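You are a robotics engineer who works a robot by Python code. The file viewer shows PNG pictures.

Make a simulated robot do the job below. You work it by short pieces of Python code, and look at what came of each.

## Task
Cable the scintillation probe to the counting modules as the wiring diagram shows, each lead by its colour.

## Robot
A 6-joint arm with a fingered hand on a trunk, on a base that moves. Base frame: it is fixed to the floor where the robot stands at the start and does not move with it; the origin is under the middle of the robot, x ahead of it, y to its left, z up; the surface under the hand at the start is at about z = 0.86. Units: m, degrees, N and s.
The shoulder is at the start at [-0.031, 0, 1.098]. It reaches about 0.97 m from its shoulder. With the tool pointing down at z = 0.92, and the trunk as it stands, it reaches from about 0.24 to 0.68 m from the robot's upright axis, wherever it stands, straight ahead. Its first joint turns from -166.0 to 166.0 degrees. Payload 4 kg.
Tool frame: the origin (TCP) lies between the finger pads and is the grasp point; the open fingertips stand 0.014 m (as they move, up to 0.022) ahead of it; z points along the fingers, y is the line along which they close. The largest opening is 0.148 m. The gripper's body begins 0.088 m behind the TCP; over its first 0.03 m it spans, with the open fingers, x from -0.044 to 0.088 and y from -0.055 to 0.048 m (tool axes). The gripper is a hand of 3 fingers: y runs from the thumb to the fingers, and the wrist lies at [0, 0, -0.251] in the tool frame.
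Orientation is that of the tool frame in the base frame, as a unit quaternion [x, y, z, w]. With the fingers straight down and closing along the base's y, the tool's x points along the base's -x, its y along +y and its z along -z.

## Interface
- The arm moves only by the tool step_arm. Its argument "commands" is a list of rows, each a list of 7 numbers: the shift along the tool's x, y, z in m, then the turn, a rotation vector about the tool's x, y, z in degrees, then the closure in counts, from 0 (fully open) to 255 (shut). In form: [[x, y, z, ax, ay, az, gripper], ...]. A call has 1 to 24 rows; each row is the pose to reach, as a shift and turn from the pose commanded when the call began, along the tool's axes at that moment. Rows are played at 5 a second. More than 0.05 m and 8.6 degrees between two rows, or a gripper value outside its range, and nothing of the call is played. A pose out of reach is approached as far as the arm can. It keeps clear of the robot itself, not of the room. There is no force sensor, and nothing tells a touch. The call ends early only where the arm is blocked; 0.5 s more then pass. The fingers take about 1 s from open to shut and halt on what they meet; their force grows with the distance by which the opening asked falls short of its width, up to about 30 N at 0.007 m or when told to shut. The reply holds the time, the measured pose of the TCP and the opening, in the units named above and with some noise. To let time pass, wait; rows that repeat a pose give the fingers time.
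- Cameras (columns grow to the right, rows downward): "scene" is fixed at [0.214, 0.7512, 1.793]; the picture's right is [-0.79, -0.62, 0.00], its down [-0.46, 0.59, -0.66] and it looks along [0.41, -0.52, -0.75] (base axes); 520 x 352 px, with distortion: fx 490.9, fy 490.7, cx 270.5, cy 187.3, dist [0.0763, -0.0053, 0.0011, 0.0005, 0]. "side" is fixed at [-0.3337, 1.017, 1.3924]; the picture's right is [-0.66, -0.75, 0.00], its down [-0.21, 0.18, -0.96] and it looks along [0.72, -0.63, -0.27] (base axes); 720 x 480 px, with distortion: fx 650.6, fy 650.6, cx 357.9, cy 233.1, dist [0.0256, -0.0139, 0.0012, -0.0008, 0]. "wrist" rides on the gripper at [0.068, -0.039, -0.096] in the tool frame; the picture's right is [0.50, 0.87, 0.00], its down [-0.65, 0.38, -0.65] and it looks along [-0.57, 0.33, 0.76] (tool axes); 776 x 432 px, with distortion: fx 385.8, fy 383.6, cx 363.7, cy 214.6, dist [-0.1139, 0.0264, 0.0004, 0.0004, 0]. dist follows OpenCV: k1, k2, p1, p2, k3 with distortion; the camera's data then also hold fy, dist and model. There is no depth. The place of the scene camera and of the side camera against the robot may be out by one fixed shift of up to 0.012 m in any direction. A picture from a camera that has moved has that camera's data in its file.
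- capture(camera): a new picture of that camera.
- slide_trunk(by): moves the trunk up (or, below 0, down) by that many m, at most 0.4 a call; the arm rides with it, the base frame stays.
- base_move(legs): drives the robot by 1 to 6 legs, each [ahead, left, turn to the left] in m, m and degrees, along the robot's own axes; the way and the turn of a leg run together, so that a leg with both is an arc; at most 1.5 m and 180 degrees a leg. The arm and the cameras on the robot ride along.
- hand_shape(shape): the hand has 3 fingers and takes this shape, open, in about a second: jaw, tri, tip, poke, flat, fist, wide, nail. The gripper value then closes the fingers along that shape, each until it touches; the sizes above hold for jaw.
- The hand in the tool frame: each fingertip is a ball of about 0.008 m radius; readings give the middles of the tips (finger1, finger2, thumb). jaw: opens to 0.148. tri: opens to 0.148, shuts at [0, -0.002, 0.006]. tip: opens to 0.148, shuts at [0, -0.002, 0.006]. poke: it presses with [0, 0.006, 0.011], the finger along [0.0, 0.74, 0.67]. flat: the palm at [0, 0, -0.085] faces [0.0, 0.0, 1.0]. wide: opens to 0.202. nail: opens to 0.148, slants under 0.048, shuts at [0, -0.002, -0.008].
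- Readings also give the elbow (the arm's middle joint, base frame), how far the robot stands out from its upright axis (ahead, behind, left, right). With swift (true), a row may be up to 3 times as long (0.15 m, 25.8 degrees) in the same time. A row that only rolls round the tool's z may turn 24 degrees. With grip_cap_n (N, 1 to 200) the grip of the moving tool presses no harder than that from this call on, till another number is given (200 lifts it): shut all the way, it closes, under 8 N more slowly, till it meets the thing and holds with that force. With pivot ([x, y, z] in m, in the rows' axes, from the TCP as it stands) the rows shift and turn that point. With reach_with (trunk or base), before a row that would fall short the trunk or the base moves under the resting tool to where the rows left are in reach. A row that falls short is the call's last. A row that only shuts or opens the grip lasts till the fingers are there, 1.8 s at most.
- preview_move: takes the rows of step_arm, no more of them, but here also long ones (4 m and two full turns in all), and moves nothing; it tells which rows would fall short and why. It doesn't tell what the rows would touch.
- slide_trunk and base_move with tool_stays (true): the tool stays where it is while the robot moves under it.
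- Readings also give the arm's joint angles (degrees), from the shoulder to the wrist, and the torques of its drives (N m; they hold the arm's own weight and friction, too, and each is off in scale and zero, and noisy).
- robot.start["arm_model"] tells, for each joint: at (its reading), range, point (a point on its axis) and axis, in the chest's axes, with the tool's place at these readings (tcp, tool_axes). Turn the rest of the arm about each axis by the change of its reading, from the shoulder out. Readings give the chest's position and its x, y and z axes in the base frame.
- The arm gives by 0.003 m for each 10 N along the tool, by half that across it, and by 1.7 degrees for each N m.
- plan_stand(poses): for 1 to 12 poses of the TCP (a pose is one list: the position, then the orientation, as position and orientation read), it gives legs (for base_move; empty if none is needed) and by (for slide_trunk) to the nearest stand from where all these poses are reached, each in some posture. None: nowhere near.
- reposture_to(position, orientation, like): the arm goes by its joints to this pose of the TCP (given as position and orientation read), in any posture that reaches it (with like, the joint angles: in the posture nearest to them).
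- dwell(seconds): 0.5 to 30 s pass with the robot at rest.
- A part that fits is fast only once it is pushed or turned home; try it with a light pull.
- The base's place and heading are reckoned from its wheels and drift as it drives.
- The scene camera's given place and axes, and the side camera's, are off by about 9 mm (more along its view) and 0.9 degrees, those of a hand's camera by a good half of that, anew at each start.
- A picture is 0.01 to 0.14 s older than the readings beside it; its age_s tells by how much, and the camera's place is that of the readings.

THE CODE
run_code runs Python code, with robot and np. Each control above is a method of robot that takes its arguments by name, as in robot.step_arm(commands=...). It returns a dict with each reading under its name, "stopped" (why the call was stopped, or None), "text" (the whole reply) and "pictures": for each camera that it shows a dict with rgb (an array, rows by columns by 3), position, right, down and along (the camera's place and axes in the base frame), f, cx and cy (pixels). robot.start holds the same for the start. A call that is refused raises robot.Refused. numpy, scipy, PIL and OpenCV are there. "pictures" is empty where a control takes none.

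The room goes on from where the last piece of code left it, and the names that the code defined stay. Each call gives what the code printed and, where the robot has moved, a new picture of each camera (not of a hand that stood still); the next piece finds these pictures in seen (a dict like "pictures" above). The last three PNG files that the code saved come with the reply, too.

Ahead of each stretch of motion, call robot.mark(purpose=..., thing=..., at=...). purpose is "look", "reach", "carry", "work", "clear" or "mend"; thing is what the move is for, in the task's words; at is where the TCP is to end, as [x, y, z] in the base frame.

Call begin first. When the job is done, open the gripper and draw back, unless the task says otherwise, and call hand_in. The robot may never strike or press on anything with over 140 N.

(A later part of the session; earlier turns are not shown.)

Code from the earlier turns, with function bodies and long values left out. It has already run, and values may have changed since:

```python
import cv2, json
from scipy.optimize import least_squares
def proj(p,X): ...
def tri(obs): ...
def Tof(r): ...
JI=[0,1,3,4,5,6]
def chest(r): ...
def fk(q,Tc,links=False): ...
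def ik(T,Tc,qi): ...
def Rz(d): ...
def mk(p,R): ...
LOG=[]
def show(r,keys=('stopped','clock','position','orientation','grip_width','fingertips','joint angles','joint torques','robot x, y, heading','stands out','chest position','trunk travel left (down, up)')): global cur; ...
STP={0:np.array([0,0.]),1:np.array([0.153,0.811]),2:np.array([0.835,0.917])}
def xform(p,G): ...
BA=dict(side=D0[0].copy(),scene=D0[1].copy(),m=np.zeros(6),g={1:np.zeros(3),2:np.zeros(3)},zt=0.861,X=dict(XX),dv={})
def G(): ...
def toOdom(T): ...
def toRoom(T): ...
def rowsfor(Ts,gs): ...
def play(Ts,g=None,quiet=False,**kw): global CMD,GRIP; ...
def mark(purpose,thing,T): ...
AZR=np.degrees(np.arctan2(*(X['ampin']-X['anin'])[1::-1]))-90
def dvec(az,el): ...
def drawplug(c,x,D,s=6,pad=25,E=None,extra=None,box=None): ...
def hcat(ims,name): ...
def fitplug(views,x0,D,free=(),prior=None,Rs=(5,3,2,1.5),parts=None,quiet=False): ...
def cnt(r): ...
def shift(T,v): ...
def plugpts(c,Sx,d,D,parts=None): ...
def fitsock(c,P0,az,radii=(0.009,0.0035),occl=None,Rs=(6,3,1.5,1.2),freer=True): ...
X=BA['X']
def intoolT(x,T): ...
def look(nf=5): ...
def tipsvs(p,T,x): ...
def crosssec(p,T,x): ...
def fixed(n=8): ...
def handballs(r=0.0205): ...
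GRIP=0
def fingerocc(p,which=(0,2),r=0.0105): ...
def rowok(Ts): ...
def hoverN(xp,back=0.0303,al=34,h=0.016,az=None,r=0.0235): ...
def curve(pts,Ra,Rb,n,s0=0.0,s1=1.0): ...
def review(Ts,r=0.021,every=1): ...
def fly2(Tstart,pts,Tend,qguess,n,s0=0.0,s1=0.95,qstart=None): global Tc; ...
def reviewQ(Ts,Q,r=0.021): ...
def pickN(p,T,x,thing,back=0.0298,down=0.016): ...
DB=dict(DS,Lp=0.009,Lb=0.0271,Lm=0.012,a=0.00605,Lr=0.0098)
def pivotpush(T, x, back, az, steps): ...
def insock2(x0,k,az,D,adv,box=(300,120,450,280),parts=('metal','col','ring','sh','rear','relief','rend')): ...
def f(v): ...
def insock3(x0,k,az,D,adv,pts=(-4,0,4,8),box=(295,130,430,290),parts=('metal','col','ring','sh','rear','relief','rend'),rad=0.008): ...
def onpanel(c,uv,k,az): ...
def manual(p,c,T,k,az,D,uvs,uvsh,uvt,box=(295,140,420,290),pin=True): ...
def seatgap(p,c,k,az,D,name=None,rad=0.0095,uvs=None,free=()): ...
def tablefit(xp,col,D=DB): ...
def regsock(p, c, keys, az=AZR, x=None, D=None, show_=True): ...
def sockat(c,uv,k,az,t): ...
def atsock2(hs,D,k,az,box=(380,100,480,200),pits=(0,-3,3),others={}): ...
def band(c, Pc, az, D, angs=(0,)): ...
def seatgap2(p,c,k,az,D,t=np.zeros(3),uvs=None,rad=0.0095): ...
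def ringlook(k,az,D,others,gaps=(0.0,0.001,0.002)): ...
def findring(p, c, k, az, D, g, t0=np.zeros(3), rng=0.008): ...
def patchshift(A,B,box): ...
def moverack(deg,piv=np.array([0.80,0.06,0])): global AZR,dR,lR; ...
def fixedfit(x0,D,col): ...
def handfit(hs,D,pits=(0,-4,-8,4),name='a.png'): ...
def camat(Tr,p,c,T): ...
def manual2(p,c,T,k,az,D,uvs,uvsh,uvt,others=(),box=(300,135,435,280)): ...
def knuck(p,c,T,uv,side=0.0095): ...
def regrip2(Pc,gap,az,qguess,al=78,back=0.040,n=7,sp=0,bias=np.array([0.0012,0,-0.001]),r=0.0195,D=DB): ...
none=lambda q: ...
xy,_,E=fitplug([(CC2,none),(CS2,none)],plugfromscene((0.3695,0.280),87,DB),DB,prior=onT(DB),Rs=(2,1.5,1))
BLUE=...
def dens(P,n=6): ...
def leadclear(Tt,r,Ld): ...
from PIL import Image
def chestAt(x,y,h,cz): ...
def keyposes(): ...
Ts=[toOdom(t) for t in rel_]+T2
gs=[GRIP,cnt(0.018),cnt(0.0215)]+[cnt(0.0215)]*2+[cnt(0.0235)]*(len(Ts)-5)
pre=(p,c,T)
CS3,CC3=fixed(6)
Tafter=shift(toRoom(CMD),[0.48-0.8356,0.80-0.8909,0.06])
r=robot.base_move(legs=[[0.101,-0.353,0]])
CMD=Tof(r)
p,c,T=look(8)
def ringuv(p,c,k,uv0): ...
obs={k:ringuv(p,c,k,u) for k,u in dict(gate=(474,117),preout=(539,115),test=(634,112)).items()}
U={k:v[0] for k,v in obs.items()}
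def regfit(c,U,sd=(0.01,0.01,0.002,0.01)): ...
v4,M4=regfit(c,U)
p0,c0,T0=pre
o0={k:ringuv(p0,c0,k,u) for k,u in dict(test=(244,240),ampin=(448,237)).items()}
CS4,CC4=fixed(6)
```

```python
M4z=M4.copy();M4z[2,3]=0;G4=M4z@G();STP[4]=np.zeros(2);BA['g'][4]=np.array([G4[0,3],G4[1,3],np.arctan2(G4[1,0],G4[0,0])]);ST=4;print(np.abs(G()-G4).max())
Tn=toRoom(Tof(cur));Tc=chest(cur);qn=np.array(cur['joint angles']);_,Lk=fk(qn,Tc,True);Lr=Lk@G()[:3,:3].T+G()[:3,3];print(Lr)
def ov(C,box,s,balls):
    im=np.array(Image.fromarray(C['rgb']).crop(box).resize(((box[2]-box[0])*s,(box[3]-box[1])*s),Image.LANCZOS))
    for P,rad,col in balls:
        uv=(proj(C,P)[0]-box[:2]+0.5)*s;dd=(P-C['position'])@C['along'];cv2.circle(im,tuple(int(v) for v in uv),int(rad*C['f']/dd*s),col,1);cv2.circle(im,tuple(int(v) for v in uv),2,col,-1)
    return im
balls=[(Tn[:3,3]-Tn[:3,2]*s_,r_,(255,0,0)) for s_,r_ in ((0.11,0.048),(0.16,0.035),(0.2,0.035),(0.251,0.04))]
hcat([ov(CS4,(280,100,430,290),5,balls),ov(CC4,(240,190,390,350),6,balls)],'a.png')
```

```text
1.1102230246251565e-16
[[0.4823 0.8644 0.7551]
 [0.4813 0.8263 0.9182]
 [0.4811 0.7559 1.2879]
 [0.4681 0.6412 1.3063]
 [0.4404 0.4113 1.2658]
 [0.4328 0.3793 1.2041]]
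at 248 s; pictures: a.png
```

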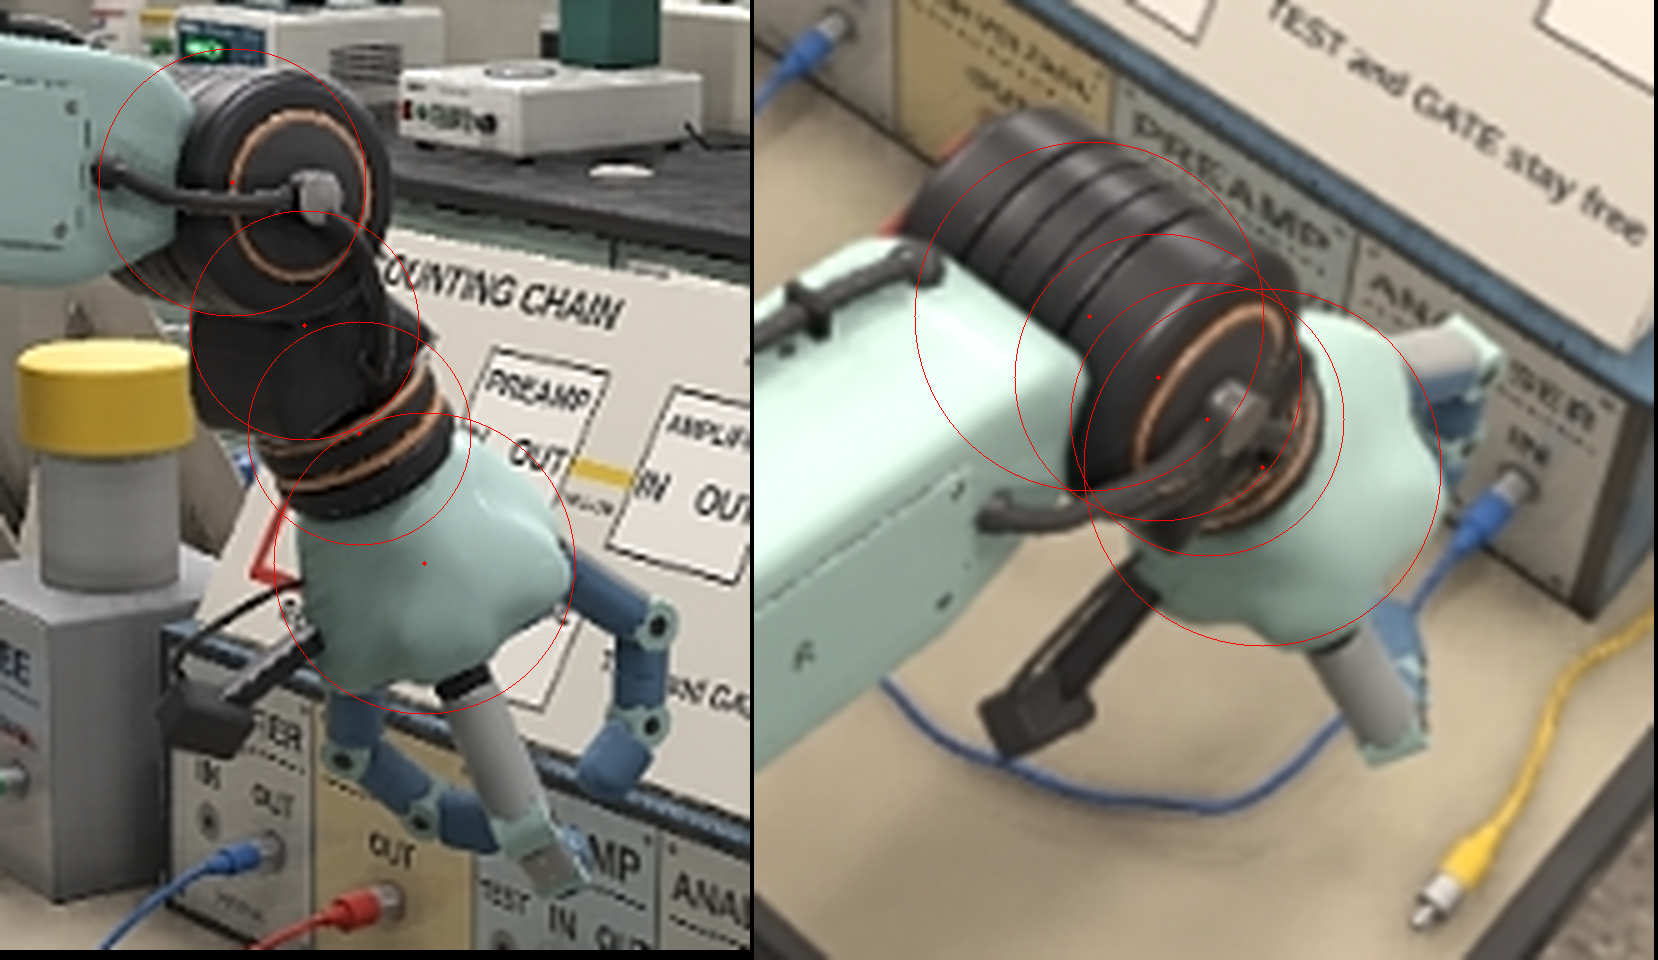

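```python
from scipy.spatial import cKDTree
def surf():
    P=[];R=Rz(-2.75);o=np.array([0.3825,0.1615,0]);
    for x in np.arange(0,0.2,0.003):
        for z in np.arange(0.86,0.9975,0.003): P.append(o+R@[x,0,z])
        for y in np.arange(0,-0.15,-0.003): P.append(o+R@[x,y,0.997])
    for y in np.arange(0,-0.15,-0.003):
        for z in np.arange(0.86,0.9975,0.003): P.append(o+R@[0,y,z])
    C=[]
    for t in np.linspace(0,1,70):
        e=np.array([0.399,0.159,1.0])*(1-t)+np.array([0.396,0.055,1.178])*t
        for x in np.arange(0,0.2,0.003): C.append(e+R@[x,0,0])
        for y in np.arange(0,-(e[1]-0.03),-0.004): C.append(e+R@[0.002,y,0])
    return cKDTree(P),cKDTree(C)
KR,KC=surf()
def armclear(Tr,q,r=0.0235):
    B,nf=handballs(r);P=B[:nf,:3]@Tr[:3,:3].T+Tr[:3,3];parts={'fing':(P,B[:nf,3])}
    ss=np.array([[0.095,0.048],[0.11,0.047],[0.125,0.042],[0.14,0.037],[0.16,0.033],[0.185,0.04],[0.205,0.042],[0.225,0.042]])
    parts['neck']=(Tr[:3,3]-ss[:,:1]*Tr[:3,2],ss[:,1])
    _,Lk=fk(q,Tc,True);Lr=Lk@G()[:3,:3].T+G()[:3,3];w=Lr[4];fa=(w-Lr[3]);fa/=np.linalg.norm(fa);ax=np.cross(fa,Tr[:3,2]);ax/=np.linalg.norm(ax)+1e-9;v=np.cross(ax,fa)
    th=np.linspace(0,2*np.pi,24)[:,None];ring=0.038*(np.cos(th)*fa+np.sin(th)*v)
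    parts['drum']=(np.vstack([w+ring+ax*s for s in (-0.043,0,0.043)]+[w+ax*0.053,w-ax*0.053]),0.0)
    parts['fore']=(np.array([w-fa*s for s in (0.06,0.1,0.14,0.18,0.22)]),0.055)
    parts['cam']=(B[-2:,:3]@Tr[:3,:3].T+Tr[:3,3],B[-2:,3])
    return {k:(int(round((KR.query(P)[0]-rr).min()*1e3)),int(round((KC.query(P)[0]-rr).min()*1e3))) for k,(P,rr) in parts.items()}
for al in (27,30,32,34):
    for az in (79,82,85):
        Tb=shift(hoverN(xy,az=az,al=al),[0,0,-0.019]);q,e=ik(toOdom(Tb),Tc,[5,39,0,54,2,101,-119])
        print(al,az,np.round(q[JI]),armclear(Tb,q),'blue',round(leadclear(Tb,0.0235,BLUE)*1e3))
```

```text
27 79 [  11.   41.   45.    2.  108. -121.] {'fing': (43, 76), 'neck': (13, 23), 'drum': (52, 14), 'fore': (64, 55), 'cam': (96, 108)} blue 5
27 82 [  10.   41.   45.    1.  108. -124.] {'fing': (44, 76), 'neck': (11, 20), 'drum': (51, 9), 'fore': (63, 53), 'cam': (93, 106)} blue 3
27 85 [  10.   41.   45.   -1.  107. -127.] {'fing': (46, 77), 'neck': (9, 17), 'drum': (50, 5), 'fore': (62, 52), 'cam': (91, 104)} blue 1
30 79 [  11.   45.   39.    2.  113. -121.] {'fing': (40, 75), 'neck': (7, 18), 'drum': (46, 12), 'fore': (52, 44), 'cam': (91, 105)} blue 7
30 82 [  10.   45.   39.    0.  113. -124.] {'fing': (41, 76), 'neck': (5, 14), 'drum': (45, 7), 'fore': (51, 41), 'cam': (89, 102)} blue 5
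30 85 [  10.   45.   39.   -1.  113. -127.] {'fing': (42, 77), 'neck': (2, 10), 'drum': (44, 3), 'fore': (50, 39), 'cam': (86, 100)} blue 3
32 79 [  11.   48.   34.    2.  117. -121.] {'fing': (37, 75), 'neck': (4, 15), 'drum': (42, 12), 'fore': (44, 36), 'cam': (89, 102)} blue 8
32 82 [  10.   48.   34.    0.  117. -124.] {'fing': (39, 76), 'neck': (1, 10), 'drum': (41, 7), 'fore': (42, 33), 'cam': (86, 100)} blue 6
32 85 [  10.   48.   34.   -1.  117. -127.] {'fing': (40, 77), 'neck': (-2, 6), 'drum': (40, 3), 'fore': (41, 30), 'cam': (83, 97)} blue 4
34 79 [  11.   51.   28.    2.  122. -121.] {'fing': (35, 76), 'neck': (1, 13), 'drum': (38, 11), 'fore': (35, 28), 'cam': (86, 100)} blue 9
34 82 [  10.   51.   28.    0.  122. -124.] {'fing': (36, 76), 'neck': (-3, 8), 'drum': (37, 7), 'fore': (33, 25), 'cam': (83, 97)} blue 7
34 85 [   9.   51.   29.   -2.  121. -127.] {'fing': (38, 77), 'neck': (-6, 3), 'drum': (36, 2), 'fore': (32, 22), 'cam': (80, 95)} blue 5
at 248 s; pictures: none, as the robot has not moved
```

```python
Th=hoverN(xy,az=80.5,al=28.5,back=0.031);C0=toRoom(CMD)
Ts,Q=fly2(C0,[[0.388,0.305,0.97],Th[:3,3]+[0.002,0.008,0.03]],Th,[10,43,0,42,1,111,-122],13,0,0.97)
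for t,q in zip(Ts,Q):
    tr=toRoom(t);print(np.round(tr[:3,3],3),np.round(q[JI]),{k:min(v) for k,v in armclear(tr,q).items()},'blue',round(leadclear(tr,0.0235,BLUE)*1e3))
rowok(Ts)
Tb=shift(Th,[0,0,-0.019]);print(ik(toOdom(Tb),Tc,Q[-1]))
print(robot.preview_move(commands=rowsfor(Ts+[toOdom(Tb)],[GRIP]*14))['text'])
```

```text
[0.412 0.299 1.039] [  6.  -7.  94.  -2.  55. -58.] {'fing': 120, 'neck': 170, 'drum': 305, 'fore': 347, 'cam': 248} blue 142
[0.407 0.302 1.025] [  6.  -4.  91.  -2.  60. -63.] {'fing': 111, 'neck': 161, 'drum': 286, 'fore': 328, 'cam': 244} blue 131
[0.402 0.304 1.011] [  7.  -1.  87.  -2.  65. -69.] {'fing': 103, 'neck': 149, 'drum': 264, 'fore': 307, 'cam': 238} blue 119
[0.397 0.305 0.997] [  8.   3.  84.  -1.  71. -75.] {'fing': 95, 'neck': 136, 'drum': 240, 'fore': 283, 'cam': 228} blue 105
[0.392 0.305 0.984] [  8.   7.  80.  -1.  76. -81.] {'fing': 84, 'neck': 122, 'drum': 214, 'fore': 258, 'cam': 214} blue 91
[0.388 0.305 0.97 ] [  9.  11.  76.  -1.  81. -87.] {'fing': 76, 'neck': 108, 'drum': 187, 'fore': 231, 'cam': 199} blue 76
[0.384 0.303 0.957] [  9.  16.  71.  -1.  87. -93.] {'fing': 71, 'neck': 93, 'drum': 158, 'fore': 202, 'cam': 182} blue 60
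[0.379 0.298 0.944] [ 10.  21.  66.  -0.  92. -99.] {'fing': 65, 'neck': 76, 'drum': 128, 'fore': 172, 'cam': 163} blue 46
[0.376 0.292 0.931] [  10.   26.   59.    0.   97. -104.] {'fing': 60, 'neck': 60, 'drum': 97, 'fore': 142, 'cam': 143} blue 32
[0.373 0.286 0.917] [  10.   31.   53.    0.  103. -110.] {'fing': 55, 'neck': 44, 'drum': 68, 'fore': 114, 'cam': 124} blue 21
[0.372 0.282 0.904] [  10.   37.   46.    1.  108. -116.] {'fing': 49, 'neck': 31, 'drum': 40, 'fore': 87, 'cam': 108} blue 9
[0.371 0.278 0.889] [  11.   42.   39.    1.  113. -122.] {'fing': 43, 'neck': 21, 'drum': 17, 'fore': 62, 'cam': 95} blue -1
[0.371 0.277 0.883] [  10.   43.   38.    1.  114. -123.] {'fing': 41, 'neck': 18, 'drum': 13, 'fore': 55, 'cam': 92} blue -3
max turn 7.5 max step 0.015 rows 13
(array([  10.4225,   43.4041,    0.    ,   41.4879,    1.1452,  110.6344, -122.6131]), np.float64(3.7590379185756415e-06))
every row is in reach
fingertips at the last pose, as now bent (base frame): [[0.34, 0.285, 0.882], [0.353, 0.25, 0.865], [0.313, 0.259, 0.865]]
at 248 s; pictures: scene, wrist, side
```

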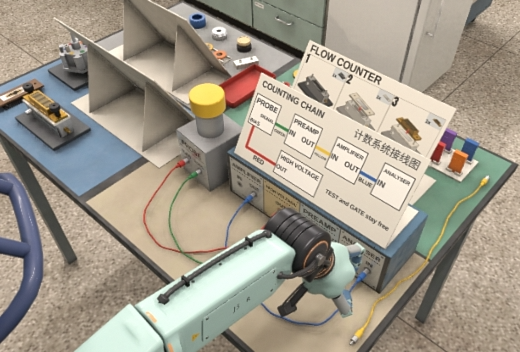

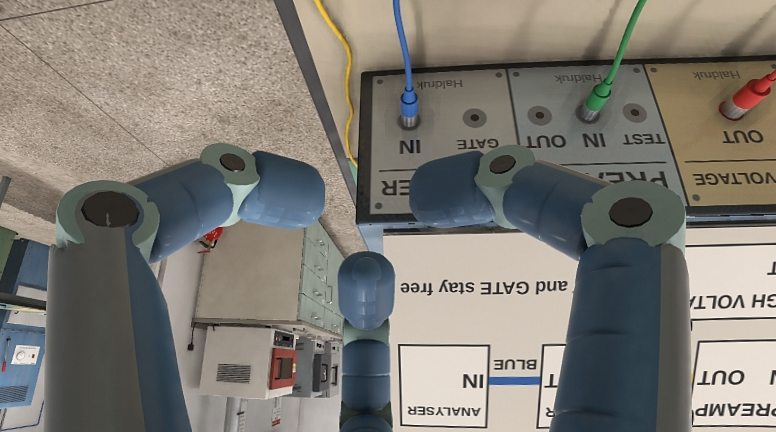

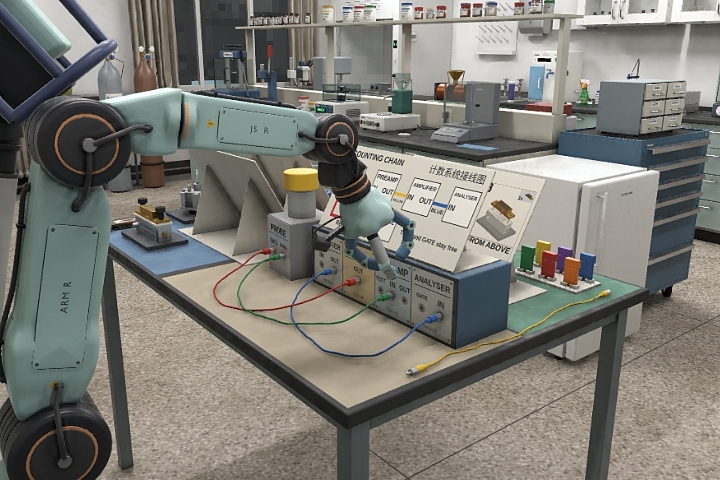

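```python
Th=shift(hoverN(xy,az=80.5,al=28.5,back=0.031,r=0.021),[-0.001,0,0])
Ts,Q=fly2(C0,[[0.386,0.305,0.97],Th[:3,3]+[0.0,0.008,0.03]],Th,[10,43,0,42,1,111,-122],13,0,0.97)
print([round(leadclear(toRoom(t),0.021,BLUE)*1e3) for t in Ts]);rowok(Ts)
mark('reach','yellow lead, near plug',Th)
r=play(Ts,[cnt(0.021)]*len(Ts))
p,c,T,x=tablefit(xy,'yellow')
```

```text
[142, 131, 120, 106, 92, 77, 63, 49, 36, 25, 12, 1, -1]
max turn 7.5 max step 0.015 rows 13
stopped None
clock 251.5
grip_width 0.0253
fingertips [[0.0174, 0.0102, -0.0081], [-0.0178, 0.0107, -0.0077], [-0.0001, -0.0205, -0.0079]]
joint angles [10.6, 43.7, 0.0, 37.7, 1.1, 114.1, -122.7]
joint torques [-0.21, -27.31, 1.16, -5.97, 0.01, 0.51, 0.0]
chest position [0.4818, 0.84, 0.925]
TCP room [0.3696 0.2764 0.8842] err mm(room axes) [0.2464 0.9317 1.7204] deg [0.1013 0.0284 0.0412]
init score 19.2
[51, 48, 45, 33, 30] [ 0.3671  0.2941  0.8628 93.2013 -0.2794]
pinch along -29.4 lat 1.5 height over contact 15.9 (each [15.8 15.9]) spread 35.9
f1 along -3.7 left -4.3 up 36.3 radial 36.5 ang 97
f2 along -33.3 left -16.1 up 21.3 radial 26.7 ang 127
th along -25.8 left 19.0 up 21.5 radial 28.7 ang 48
T-CMD [-0.1624  1.7143 -0.0908]
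at 251 s; pictures: scene, wrist, side, a.png
```

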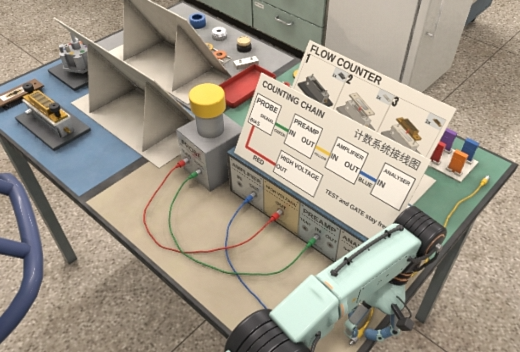

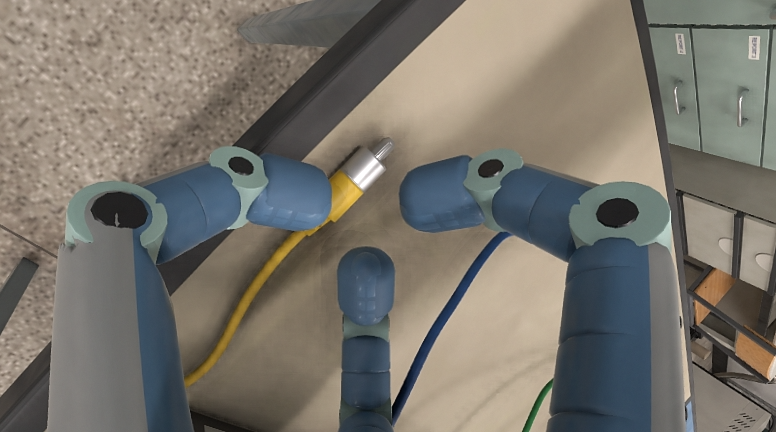

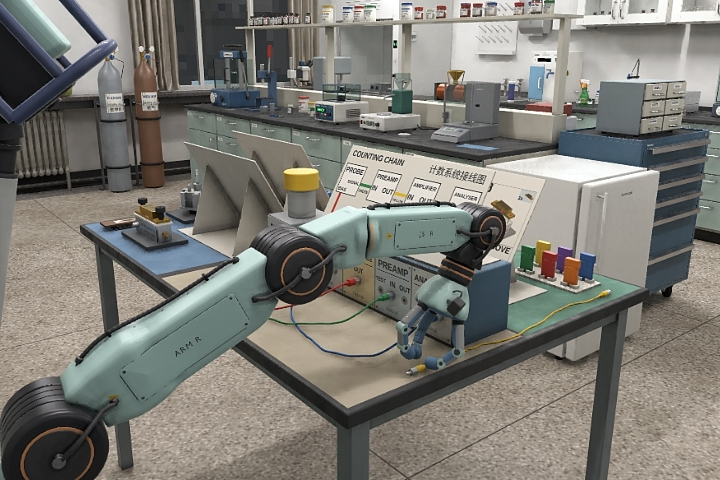

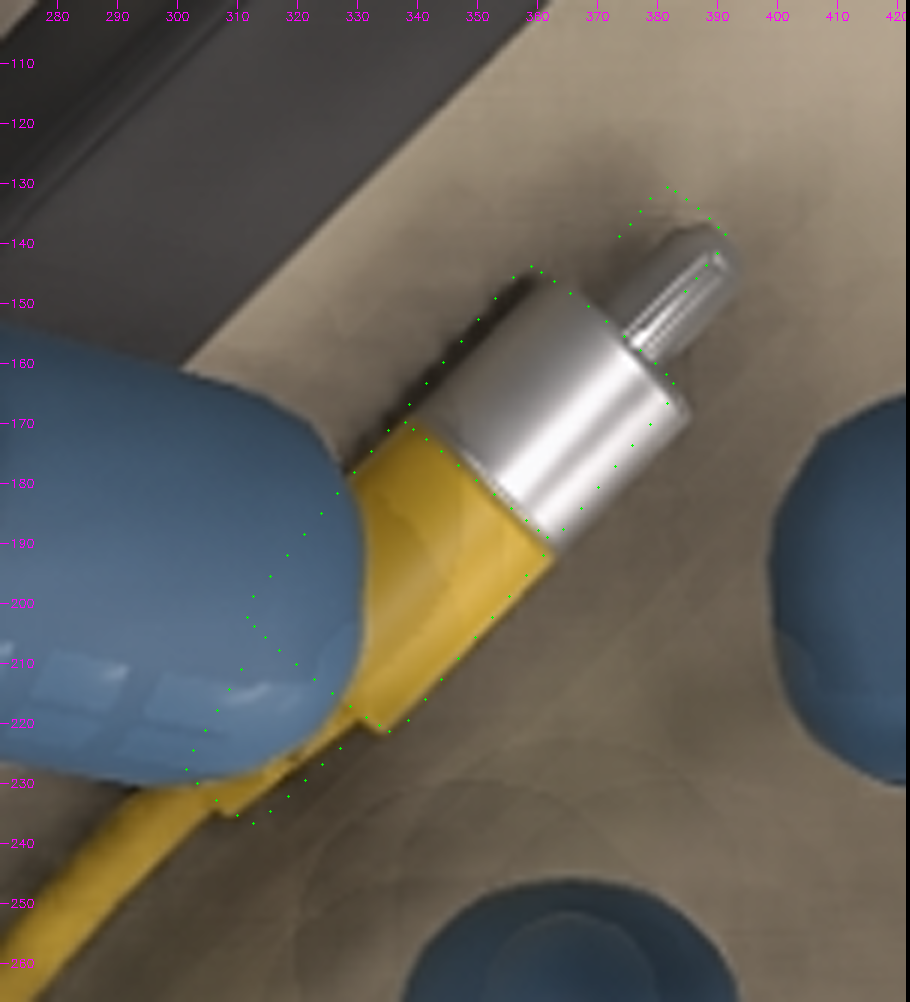

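```python
oc=fingerocc(p);best=[]
for az_ in (84,88):
  for dx in (0.001,0.002):
    for dy in (-0.001,0.0005):
      xi=np.array([0.3671+dx,0.2941+dy,0.8655,az_,0])
      x_,_,E=fitplug([(c,oc)],xi,DB,prior=lambda v:[(v[2]-0.8655)/0.001,v[4]/0.3],Rs=(2.5,2,1.5),quiet=True)
      best.append((int(sum(((np.abs(((proj(c,P)-e)*n).sum(1))<0.7)&ok).sum() for (t,P),(e,n,ok) in zip(plugpts(c,x_[:3],dvec(x_[3],x_[4]),DB),E[0]))),*x_))
best.sort(reverse=True);print(np.array(best));x=np.array(best[0][1:]);tipsvs(p,T,x);crosssec(p,T,x)
hcat([drawplug(c,x,DB,6,pad=30)],'a.png')
```

```text
[[59.      0.3696  0.294   0.8627 87.274   0.0219]
 [58.      0.3686  0.2939  0.8636 87.185  -0.2143]
 [57.      0.3687  0.2939  0.8637 86.6583 -0.2288]
 [56.      0.3687  0.2939  0.8635 87.2943 -0.2567]
 [54.      0.3686  0.2938  0.8639 86.7642 -0.144 ]
 [54.      0.3685  0.2938  0.8637 87.3279 -0.2107]
 [53.      0.3685  0.2938  0.8638 87.2169 -0.1899]
 [48.      0.3714  0.2937  0.8617 83.585  -0.126 ]]
pinch along -29.5 lat 0.9 height over contact 15.9 (each [15.8 15.9]) spread 35.9
f1 along -3.1 left -2.2 up 36.4 radial 36.5 ang 93
f2 along -31.4 left -17.0 up 21.6 radial 27.5 ang 128
th along -27.5 left 18.7 up 21.7 radial 28.7 ang 49
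at 251 s; pictures: a.png
```

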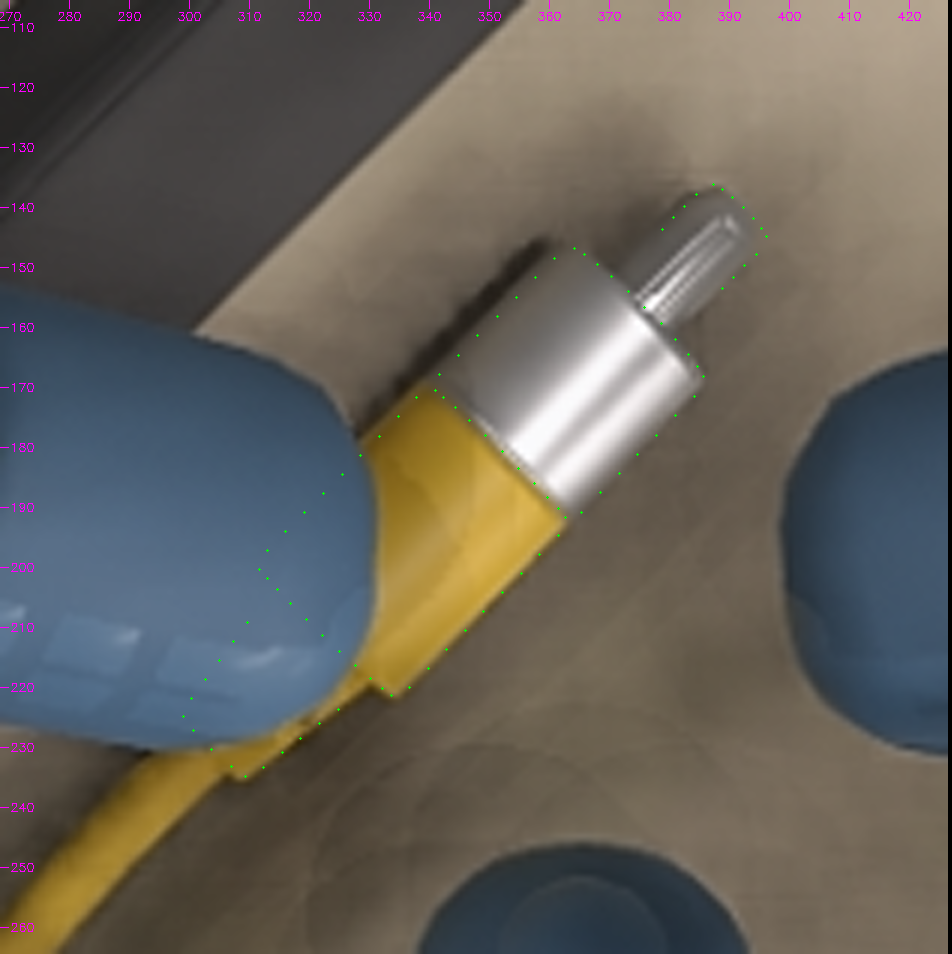

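```python
x=np.array([0.3686,0.2939,0.8645,87.2,0]);d=dvec(x[3],0);l=np.array([-d[1],d[0],0])
tp=np.array(p['tips'])@T[:3,:3].T+T[:3,3];mid=tp[[1,2]].mean(0);v=x[:3]-d*0.031+l*0.0014-mid;v[2]=0;print(v*1000)
C0=toRoom(CMD);Mz=mk(mid-Rz(2)@mid,Rz(2));Tb=shift(Mz@C0,v+[0,0,-0.0165])
q,e=ik(toOdom(Tb),Tc,cur['joint angles']);print(np.round(q[JI]),armclear(Tb,q,0.021))
Tm=shift(mk(mid-Rz(1.5)@mid,Rz(1.5))@C0,v*0.9+[0,0,-0.008])
mark('reach','yellow lead, near plug',Tb)
r=play([toOdom(t) for t in (Tm,shift(Tb,[0,0,0.002]),Tb)])
p,c,T=look(2);p,c,T=look(8);oc=fingerocc(p);print('T-CMD',(T[:3,3]-toRoom(CMD)[:3,3])*1000);best=[]
for dz in (0.863,0.8655):
  for dx in (-0.001,0,0.001):
      xi=np.array([x[0]+dx,x[1],dz,87.2,0])
      x_,_,E=fitplug([(c,oc)],xi,DB,prior=lambda v:[(v[2]-0.8645)/0.002,v[4]/0.3],Rs=(2.5,2,1.5),quiet=True)
      best.append((int(sum(((np.abs(((proj(c,P)-e)*n).sum(1))<0.7)&ok).sum() for (t,P),(e,n,ok) in zip(plugpts(c,x_[:3],dvec(x_[3],x_[4]),DB),E[0]))),*x_))
best.sort(reverse=True);print(np.array(best));x=np.array(best[0][1:]);tipsvs(p,T,x);crosssec(p,T,x)
hcat([drawplug(c,x,DB,5,pad=40)],'a.png')
```

```text
[-1.6404 -1.6084  0.    ]
[  10.   44.   39.    0.  112. -125.] {'fing': (39, 73), 'neck': (8, 17), 'drum': (50, 9), 'fore': (56, 45), 'cam': (90, 103)}
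stopped None
clock 252.3
grip_width 0.0255
fingertips [[0.0174, 0.0102, -0.0081], [-0.0178, 0.0107, -0.0077], [-0.0001, -0.0205, -0.0079]]
joint angles [10.3, 44.5, 0.0, 39.0, 0.2, 112.0, -124.4]
joint torques [-0.89, -26.56, 0.93, -5.85, 0.13, 0.2, -0.04]
chest position [0.4819, 0.8403, 0.925]
TCP room [0.3682 0.2728 0.8658] err mm(room axes) [ 0.8794 -1.1131 -0.1796] deg [ 0.0203 -0.1017  0.2331]
T-CMD [ 1.2874 -0.6346  0.4066]
[[48.      0.3678  0.2932  0.8677 87.2667 -0.1899]
 [44.      0.3677  0.2942  0.8682 86.9738 -0.2193]
 [43.      0.3669  0.2929  0.8665 88.0027 -0.0145]
 [36.      0.3668  0.2945  0.8667 87.6169  0.0933]
 [34.      0.3675  0.2933  0.8657 86.9928 -0.0441]
 [33.      0.3702  0.2939  0.8602 86.7941 -0.0563]]
pinch along -32.5 lat -0.9 height over contact -0.1 (each [-0.2 -0.1]) spread 35.9
f1 along -6.1 left -3.1 up 15.4 radial 15.7 ang 101
f2 along -33.9 left -18.8 up 0.5 radial 18.8 ang 179
th along -31.1 left 17.0 up 0.6 radial 17.0 ang 2
at 252 s; pictures: scene, wrist, side, a.png
```

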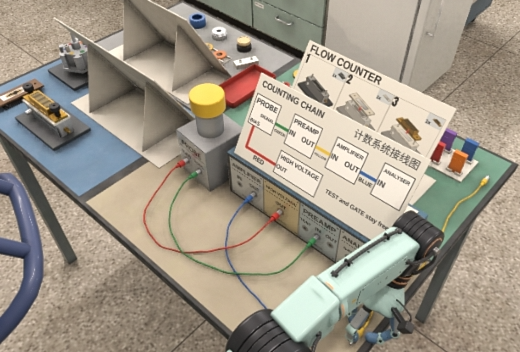

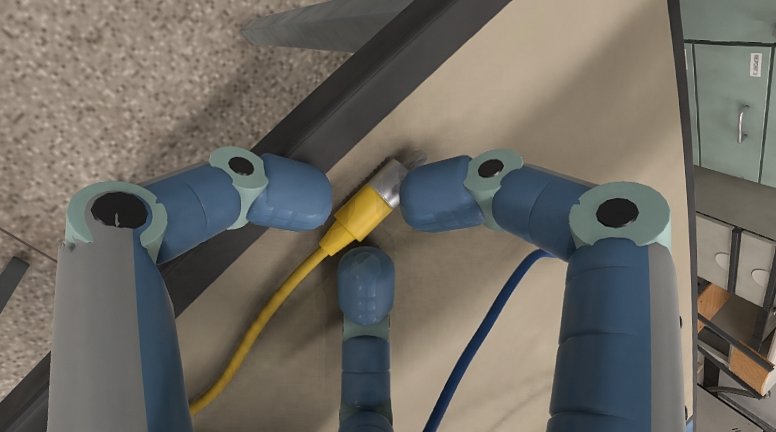

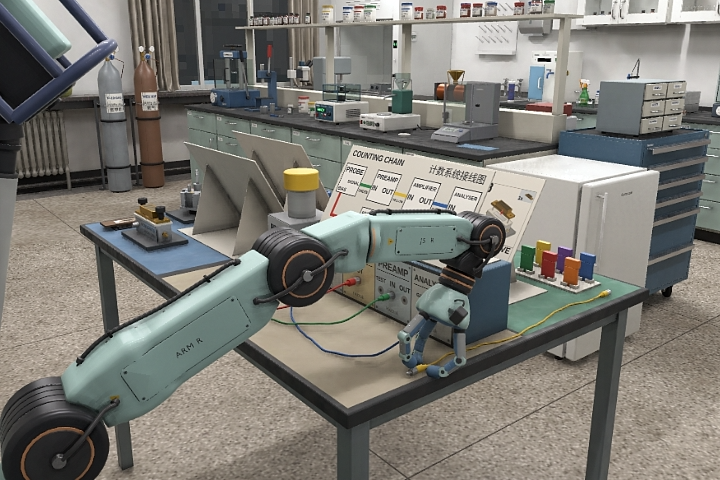

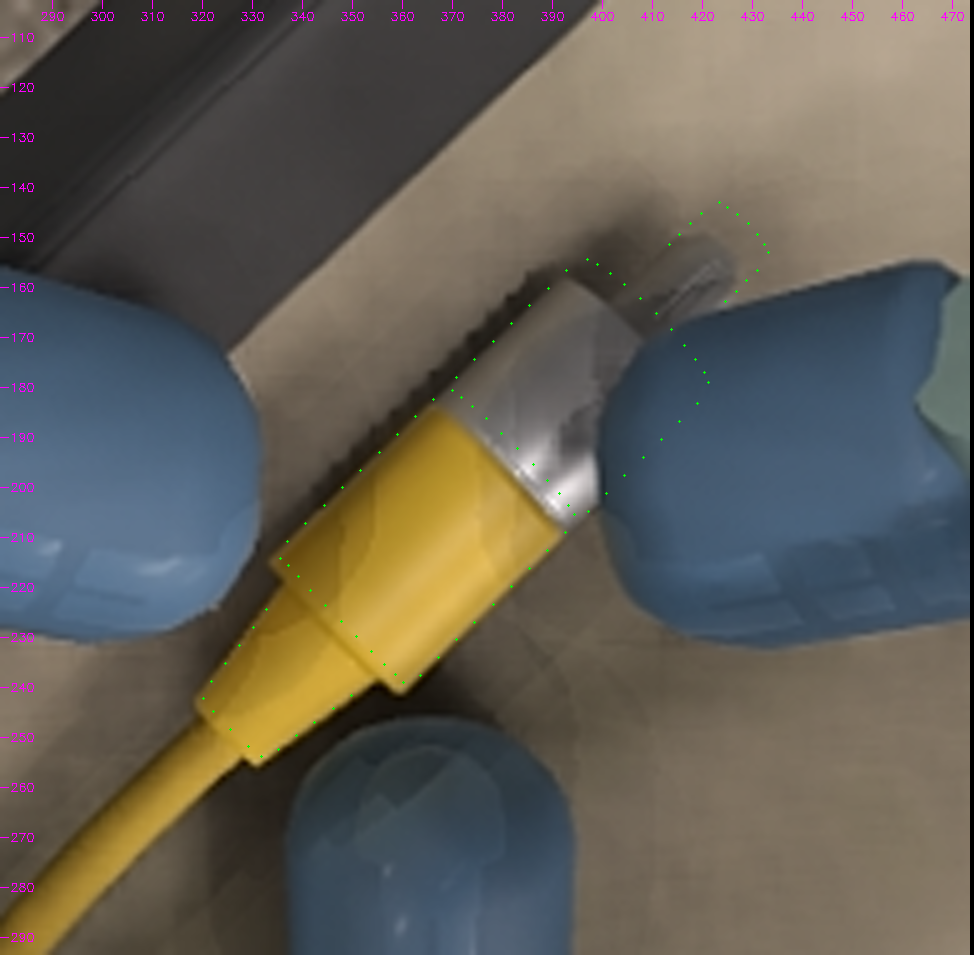

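```python
Tb=shift(toRoom(CMD),[-0.001,0.0005,0])
r=play([toOdom(t) for t in (shift(Tb,[0,0,-0.0012]),shift(Tb,[0,0,-0.002]),shift(Tb,[0,0,-0.003]),shift(Tb,[0,0,-0.003]))],[GRIP,cnt(0.017),cnt(0.0115),cnt(0.0105)],grip_cap_n=5)
p,c,T=look(6);Image.fromarray(c['rgb'][110:310,260:500]).resize((1200,1000),Image.LANCZOS).save('a.png');print('T-CMD',(T[:3,3]-toRoom(CMD)[:3,3])*1000)
```

```text
stopped None
clock 253.5
grip_width 0.0183
fingertips [[0.0125, 0.0075, -0.011], [-0.0122, 0.0072, -0.0098], [0.0006, -0.0161, -0.009]]
joint angles [10.4, 44.3, 0.0, 39.7, 0.2, 111.4, -124.5]
joint torques [-0.76, -24.93, 0.9, -5.33, 0.11, -0.08, -0.09]
chest position [0.4819, 0.8404, 0.925]
TCP room [0.3668 0.2738 0.8637] err mm(room axes) [ 0.5157 -0.5932  0.7204] deg [-0.0185 -0.2038  0.1428]
T-CMD [0.0936 0.4713 0.6164]
at 253 s; pictures: scene, wrist, side, a.png
```

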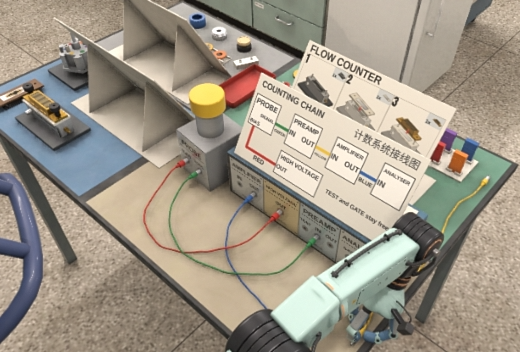

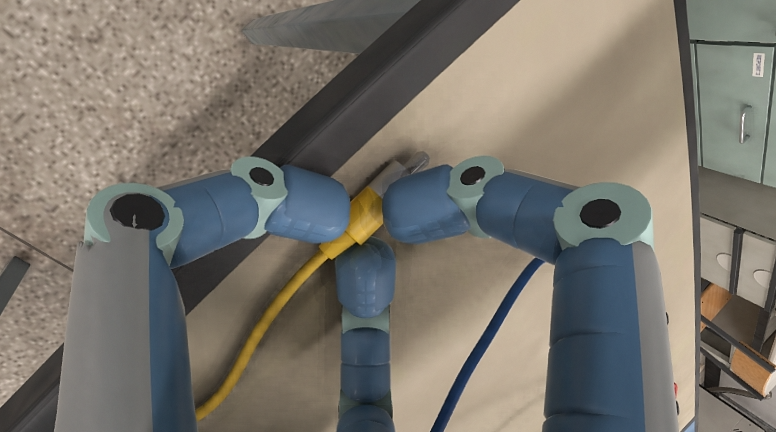

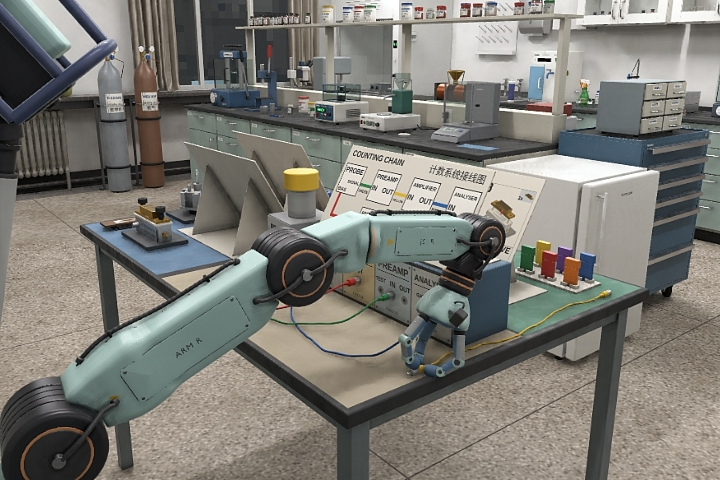

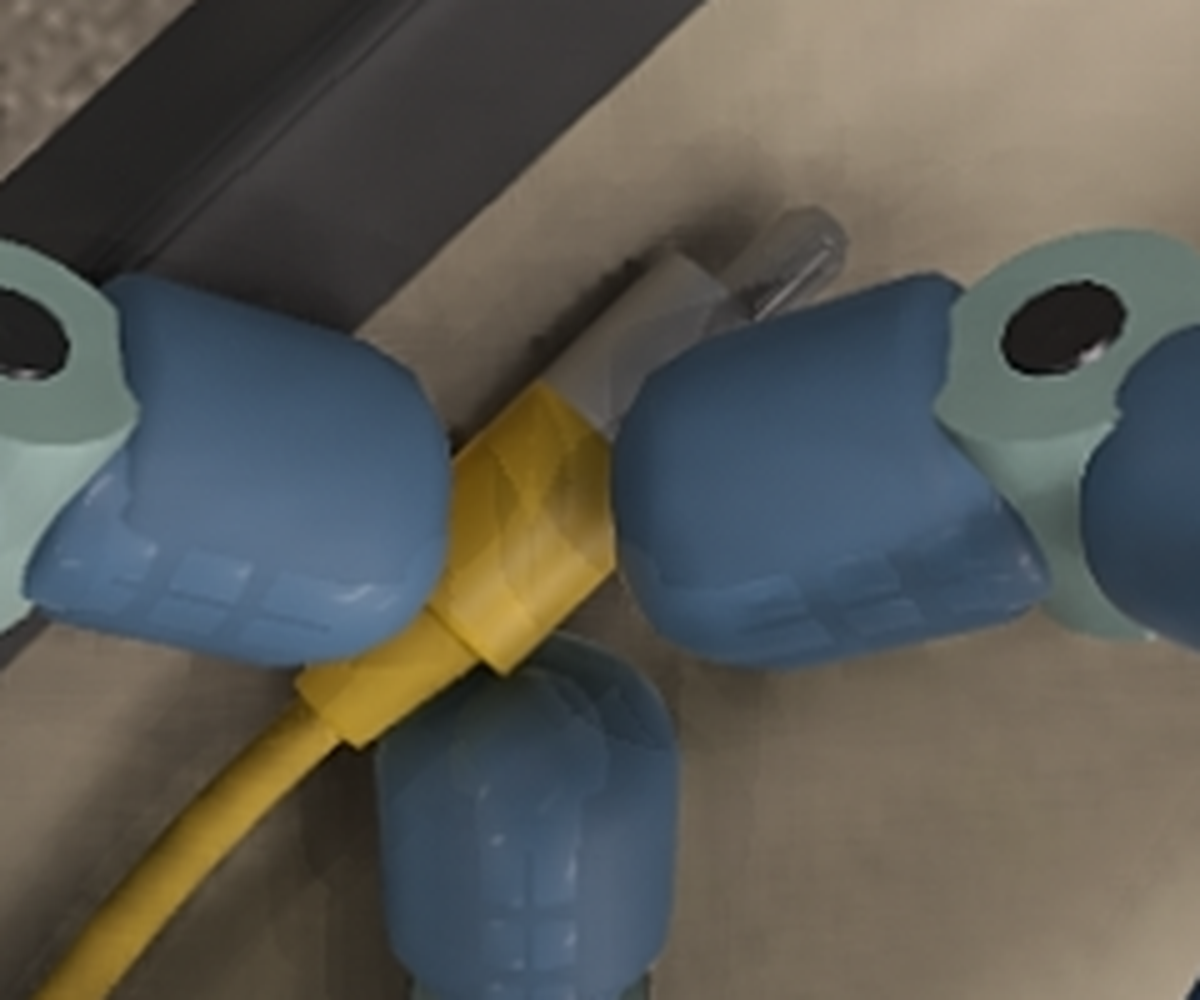

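```python
C0=toRoom(CMD);xt=x.copy();xt[:3]=[0.3692,0.2936,0.865];xt[4]=0;h0=intoolT(xt,T)
rows=[shift(C0,[0,y_,z_]) for y_,z_ in ((0,0.002),(0.0,0.005),(0.002,0.010),(0.006,0.017),(0.014,0.026))]
mark('carry','yellow lead, near plug',rows[-1])
r=play([toOdom(t) for t in rows])
p,c,T,x,hs=handfit(h0,DB,pits=(0,-4,-8,-12,-16))
```

```text
stopped None
clock 255.0
grip_width 0.0074
fingertips [[0.009, 0.0051, -0.0086], [-0.0098, 0.0056, -0.0099], [0.0005, -0.0111, -0.0084]]
joint angles [10.9, 39.8, 0.0, 44.5, 0.1, 111.1, -125.0]
joint torques [-0.43, -26.46, 0.99, -6.14, 0.01, 0.54, -0.11]
chest position [0.4819, 0.84, 0.9249]
TCP room [0.3649 0.2876 0.889 ] err mm(room axes) [-1.4173 -0.7844  0.0204] deg [ 0.0203 -0.1017  0.2331]
[18, 18, 17, 17, 17, 17, 17, 15, 15, 15, 14, 13, 12, 11, 11] [  0.3714   0.3054   0.8862  74.9961 -19.2118]
f1 along -16.4 left 1.8 up 9.5 radial 9.7 ang 79
f2 along -26.8 left -9.8 up -1.0 radial 9.9 ang -174
th along -27.7 left 9.8 up -2.4 radial 10.1 ang -14
(array([0.0105, 0.0099, 0.0098]), array([0.5171, 0.4375, 0.7357])) 47.36659171596205
at 255 s; pictures: scene, wrist, side, a.png
```

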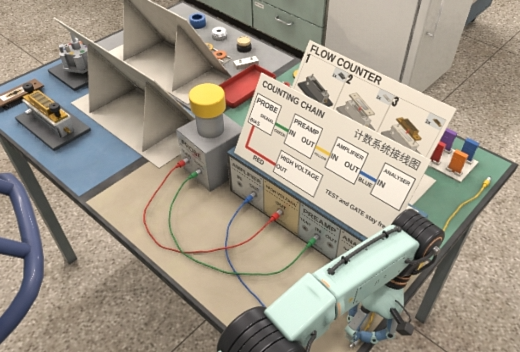

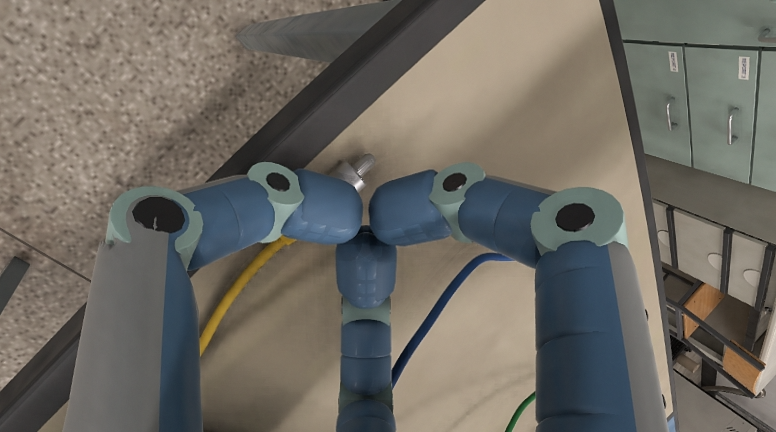

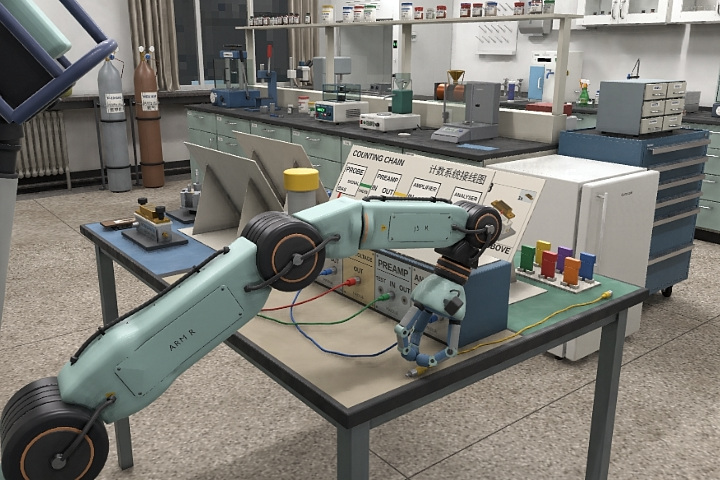

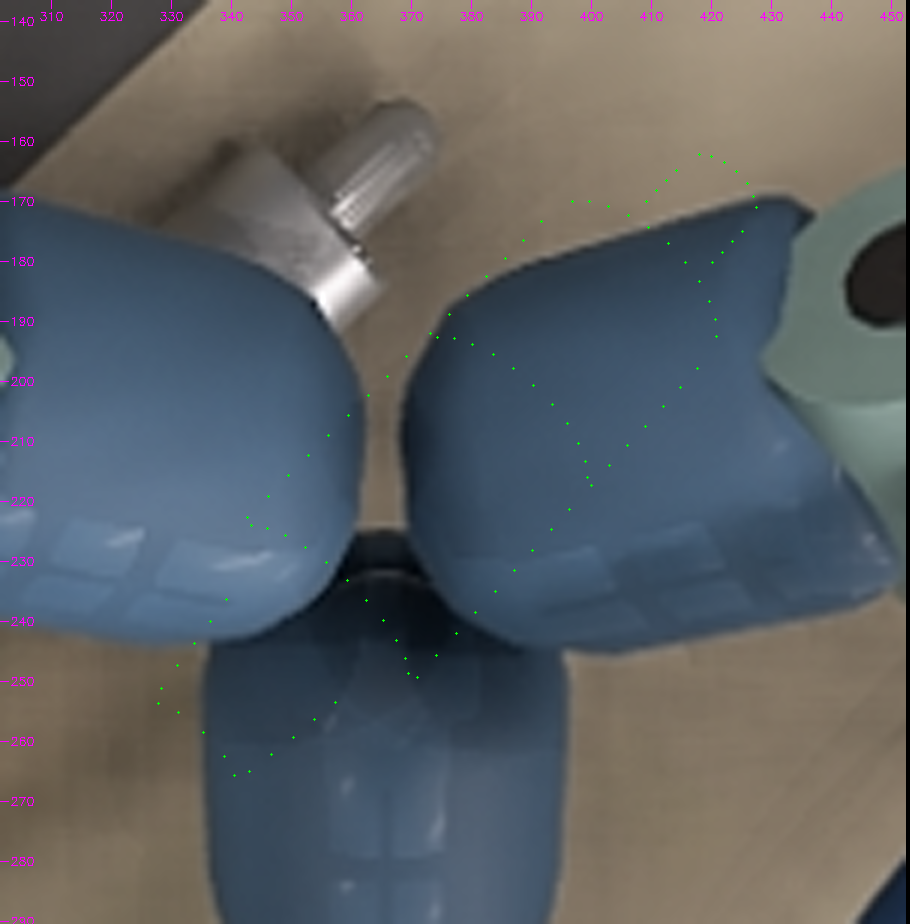

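```python
for l_ in LOG:
    if l_.get('shape')=='nail' and 'fingertips' in l_:
        Tl=Tof(l_);z=Tl[:3,2];al=np.degrees(np.arccos(-z[2]))
        if al<36 and Tl[2,3]<0.91:
            tp=np.array(l_['fingertips']);tz=(tp@Tl[:3,:3].T+Tl[:3,3])[:,2]
            print(l_['clock'],np.round(Tl[:3,3],4),'al %.1f'%al,'w',l_['grip_width'],'r',np.round(np.hypot(tp[:,0],tp[:,1])*1e3,1),'z',tp[:,2]*1e3,'height',np.round(tz,4),l_['joint torques'])
print(hs_ if 'hs_' in globals() else '')
```

```text
119.8 [0.8016 0.2086 0.9075] al 34.2 w 0.1405 r [80.7 81.1 81.1] z [5.4 6.3 5.8] height [0.9483 0.8791 0.8801] [-1.89, -21.44, 1.11, -6.51, -0.27, -0.29, -0.05]
122.1 [0.7961 0.1749 0.8783] al 35.0 w 0.0314 r [23.3 22.6 24.8] z [-8.1 -8.1 -7.8] height [0.8983 0.8783 0.8777] [-1.81, -22.78, 1.01, -6.74, -0.25, -0.29, 0.01]
124.3 [0.7957 0.1763 0.8677] al 34.9 w 0.0113 r [ 8.9 14.7 13.3] z [-10.6  -8.6  -9.9] height [0.8815 0.8714 0.872 ] [-2.61, -20.19, 0.98, -5.83, 0.13, -0.88, 0.08]
125.0 [0.7951 0.1757 0.8756] al 34.9 w 0.0111 r [ 7.9 14.7 13.3] z [-11.3  -8.6  -9.9] height [0.8894 0.8792 0.88  ] [-1.5, -22.93, 0.96, -6.28, -0.15, -0.45, -0.08]
152.0 [0.5104 0.2916 0.884 ] al 33.8 w 0.0294 r [22.5 24.1 23.1] z [-8.7 -8.1 -7.5] height [0.9038 0.8846 0.884 ] [-0.11, -24.15, 1.0, -6.44, -0.34, -0.13, -0.02]
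153.6 [0.5105 0.2887 0.8678] al 34.0 w 0.0171 r [13.7 15.6 15.7] z [-10.2  -9.3  -8.9] height [0.8839 0.8712 0.8708] [-1.17, -21.02, 1.02, -5.03, 0.24, -0.09, -0.01]
154.9 [0.5113 0.2891 0.8935] al 33.9 w 0.0172 r [13.7 15.4 15.7] z [-10.2  -8.6  -8.9] height [0.9096 0.8961 0.8966] [-0.43, -23.99, 0.99, -6.61, -0.51, -0.09, 0.0]
172.2 [0.5044 0.24   0.883 ] al 33.9 w 0.0303 r [22.6 23.5 23.4] z [-8.  -8.5 -7.9] height [0.9023 0.8838 0.8832] [-0.64, -27.21, 0.99, -6.24, -0.5, 0.22, -0.04]
173.8 [0.5024 0.2363 0.867 ] al 33.8 w 0.0156 r [11.5 14.  13.2] z [-9.4 -9.9 -8.8] height [0.8812 0.8717 0.8704] [-0.08, -22.9, 0.95, -4.94, -0.1, -0.15, -0.09]
175.1 [0.4983 0.2388 0.8939] al 33.8 w 0.0126 r [10.9 14.  14.9] z [-10.4  -9.   -8. ] height [0.9085 0.898  0.8964] [-0.37, -27.3, 1.03, -6.51, -0.52, 0.16, 0.0]
199.9 [0.4795 0.3663 0.8833] al 33.9 w 0.0301 r [23.  23.3 23.3] z [-7.4 -7.6 -7.6] height [0.9023 0.8834 0.8831] [-0.21, -21.09, 1.04, -6.57, -0.28, -0.16, -0.11]
201.5 [0.4795 0.368  0.8671] al 33.6 w 0.0142 r [11.  13.6 13.5] z [-10.8  -8.7 -10. ] height [0.8822 0.8712 0.8716] [0.1, -18.83, 0.88, -4.69, -0.21, 0.41, -0.16]
202.7 [0.4807 0.3657 0.893 ] al 33.7 w 0.0134 r [12.7 14.5 13.5] z [ -9.9  -8.8 -10. ] height [0.9083 0.896  0.8974] [-0.33, -20.83, 1.08, -6.43, -0.47, -0.13, -0.04]
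222.6 [0.7963 0.2484 0.8844] al 34.3 w 0.0301 r [23.9 23.4 22.5] z [-8.  -7.5 -9. ] height [0.9044 0.8846 0.8854] [-0.07, -24.47, 1.07, -6.13, 0.64, 0.23, -0.09]
224.4 [0.7968 0.2464 0.8667] al 34.2 w 0.0138 r [10.3 12.5 15.1] z [-11.7  -9.5  -8.8] height [0.8821 0.8715 0.8699] [-0.51, -21.74, 1.11, -5.34, 0.16, -0.39, -0.18]
225.6 [0.7929 0.2431 0.8953] al 34.1 w 0.0121 r [11.2 12.4 15.1] z [-10.   -7.1  -8.8] height [0.9099 0.898  0.8985] [-0.14, -24.98, 0.93, -6.17, 0.72, 0.18, 0.0]
226.8 [0.7786 0.2269 0.9088] al 35.9 w 0.0121 r [11.2 12.4 15.1] z [-10.   -7.1  -8.8] height [0.9234 0.9115 0.9114] [-0.78, -24.07, 0.93, -6.07, 0.59, -0.05, -0.11]
251.5 [0.3352 0.2688 0.8842] al 28.5 w 0.0253 r [20.2 20.8 20.5] z [-8.1 -7.7 -7.9] height [0.9009 0.8861 0.8863] [-0.21, -27.31, 1.16, -5.97, 0.01, 0.51, 0.0]
252.3 [0.3336 0.2653 0.8658] al 28.4 w 0.0255 r [20.2 20.8 20.5] z [-8.1 -7.7 -7.9] height [0.8825 0.8678 0.8679] [-0.89, -26.56, 0.93, -5.85, 0.13, 0.2, -0.04]
253.5 [0.3323 0.2664 0.8637] al 28.3 w 0.0183 r [14.6 14.2 16.1] z [-11.   -9.8  -9. ] height [0.8803 0.869  0.868 ] [-0.76, -24.93, 0.9, -5.33, 0.11, -0.08, -0.09]
255.0 [0.3312 0.2803 0.889 ] al 28.4 w 0.0074 r [10.3 11.3 11.1] z [-8.6 -9.9 -8.4] height [0.9015 0.895  0.894 ] [-0.43, -26.46, 0.99, -6.14, 0.01, 0.54, -0.11]
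at 255 s; pictures: none, as the robot has not moved
```

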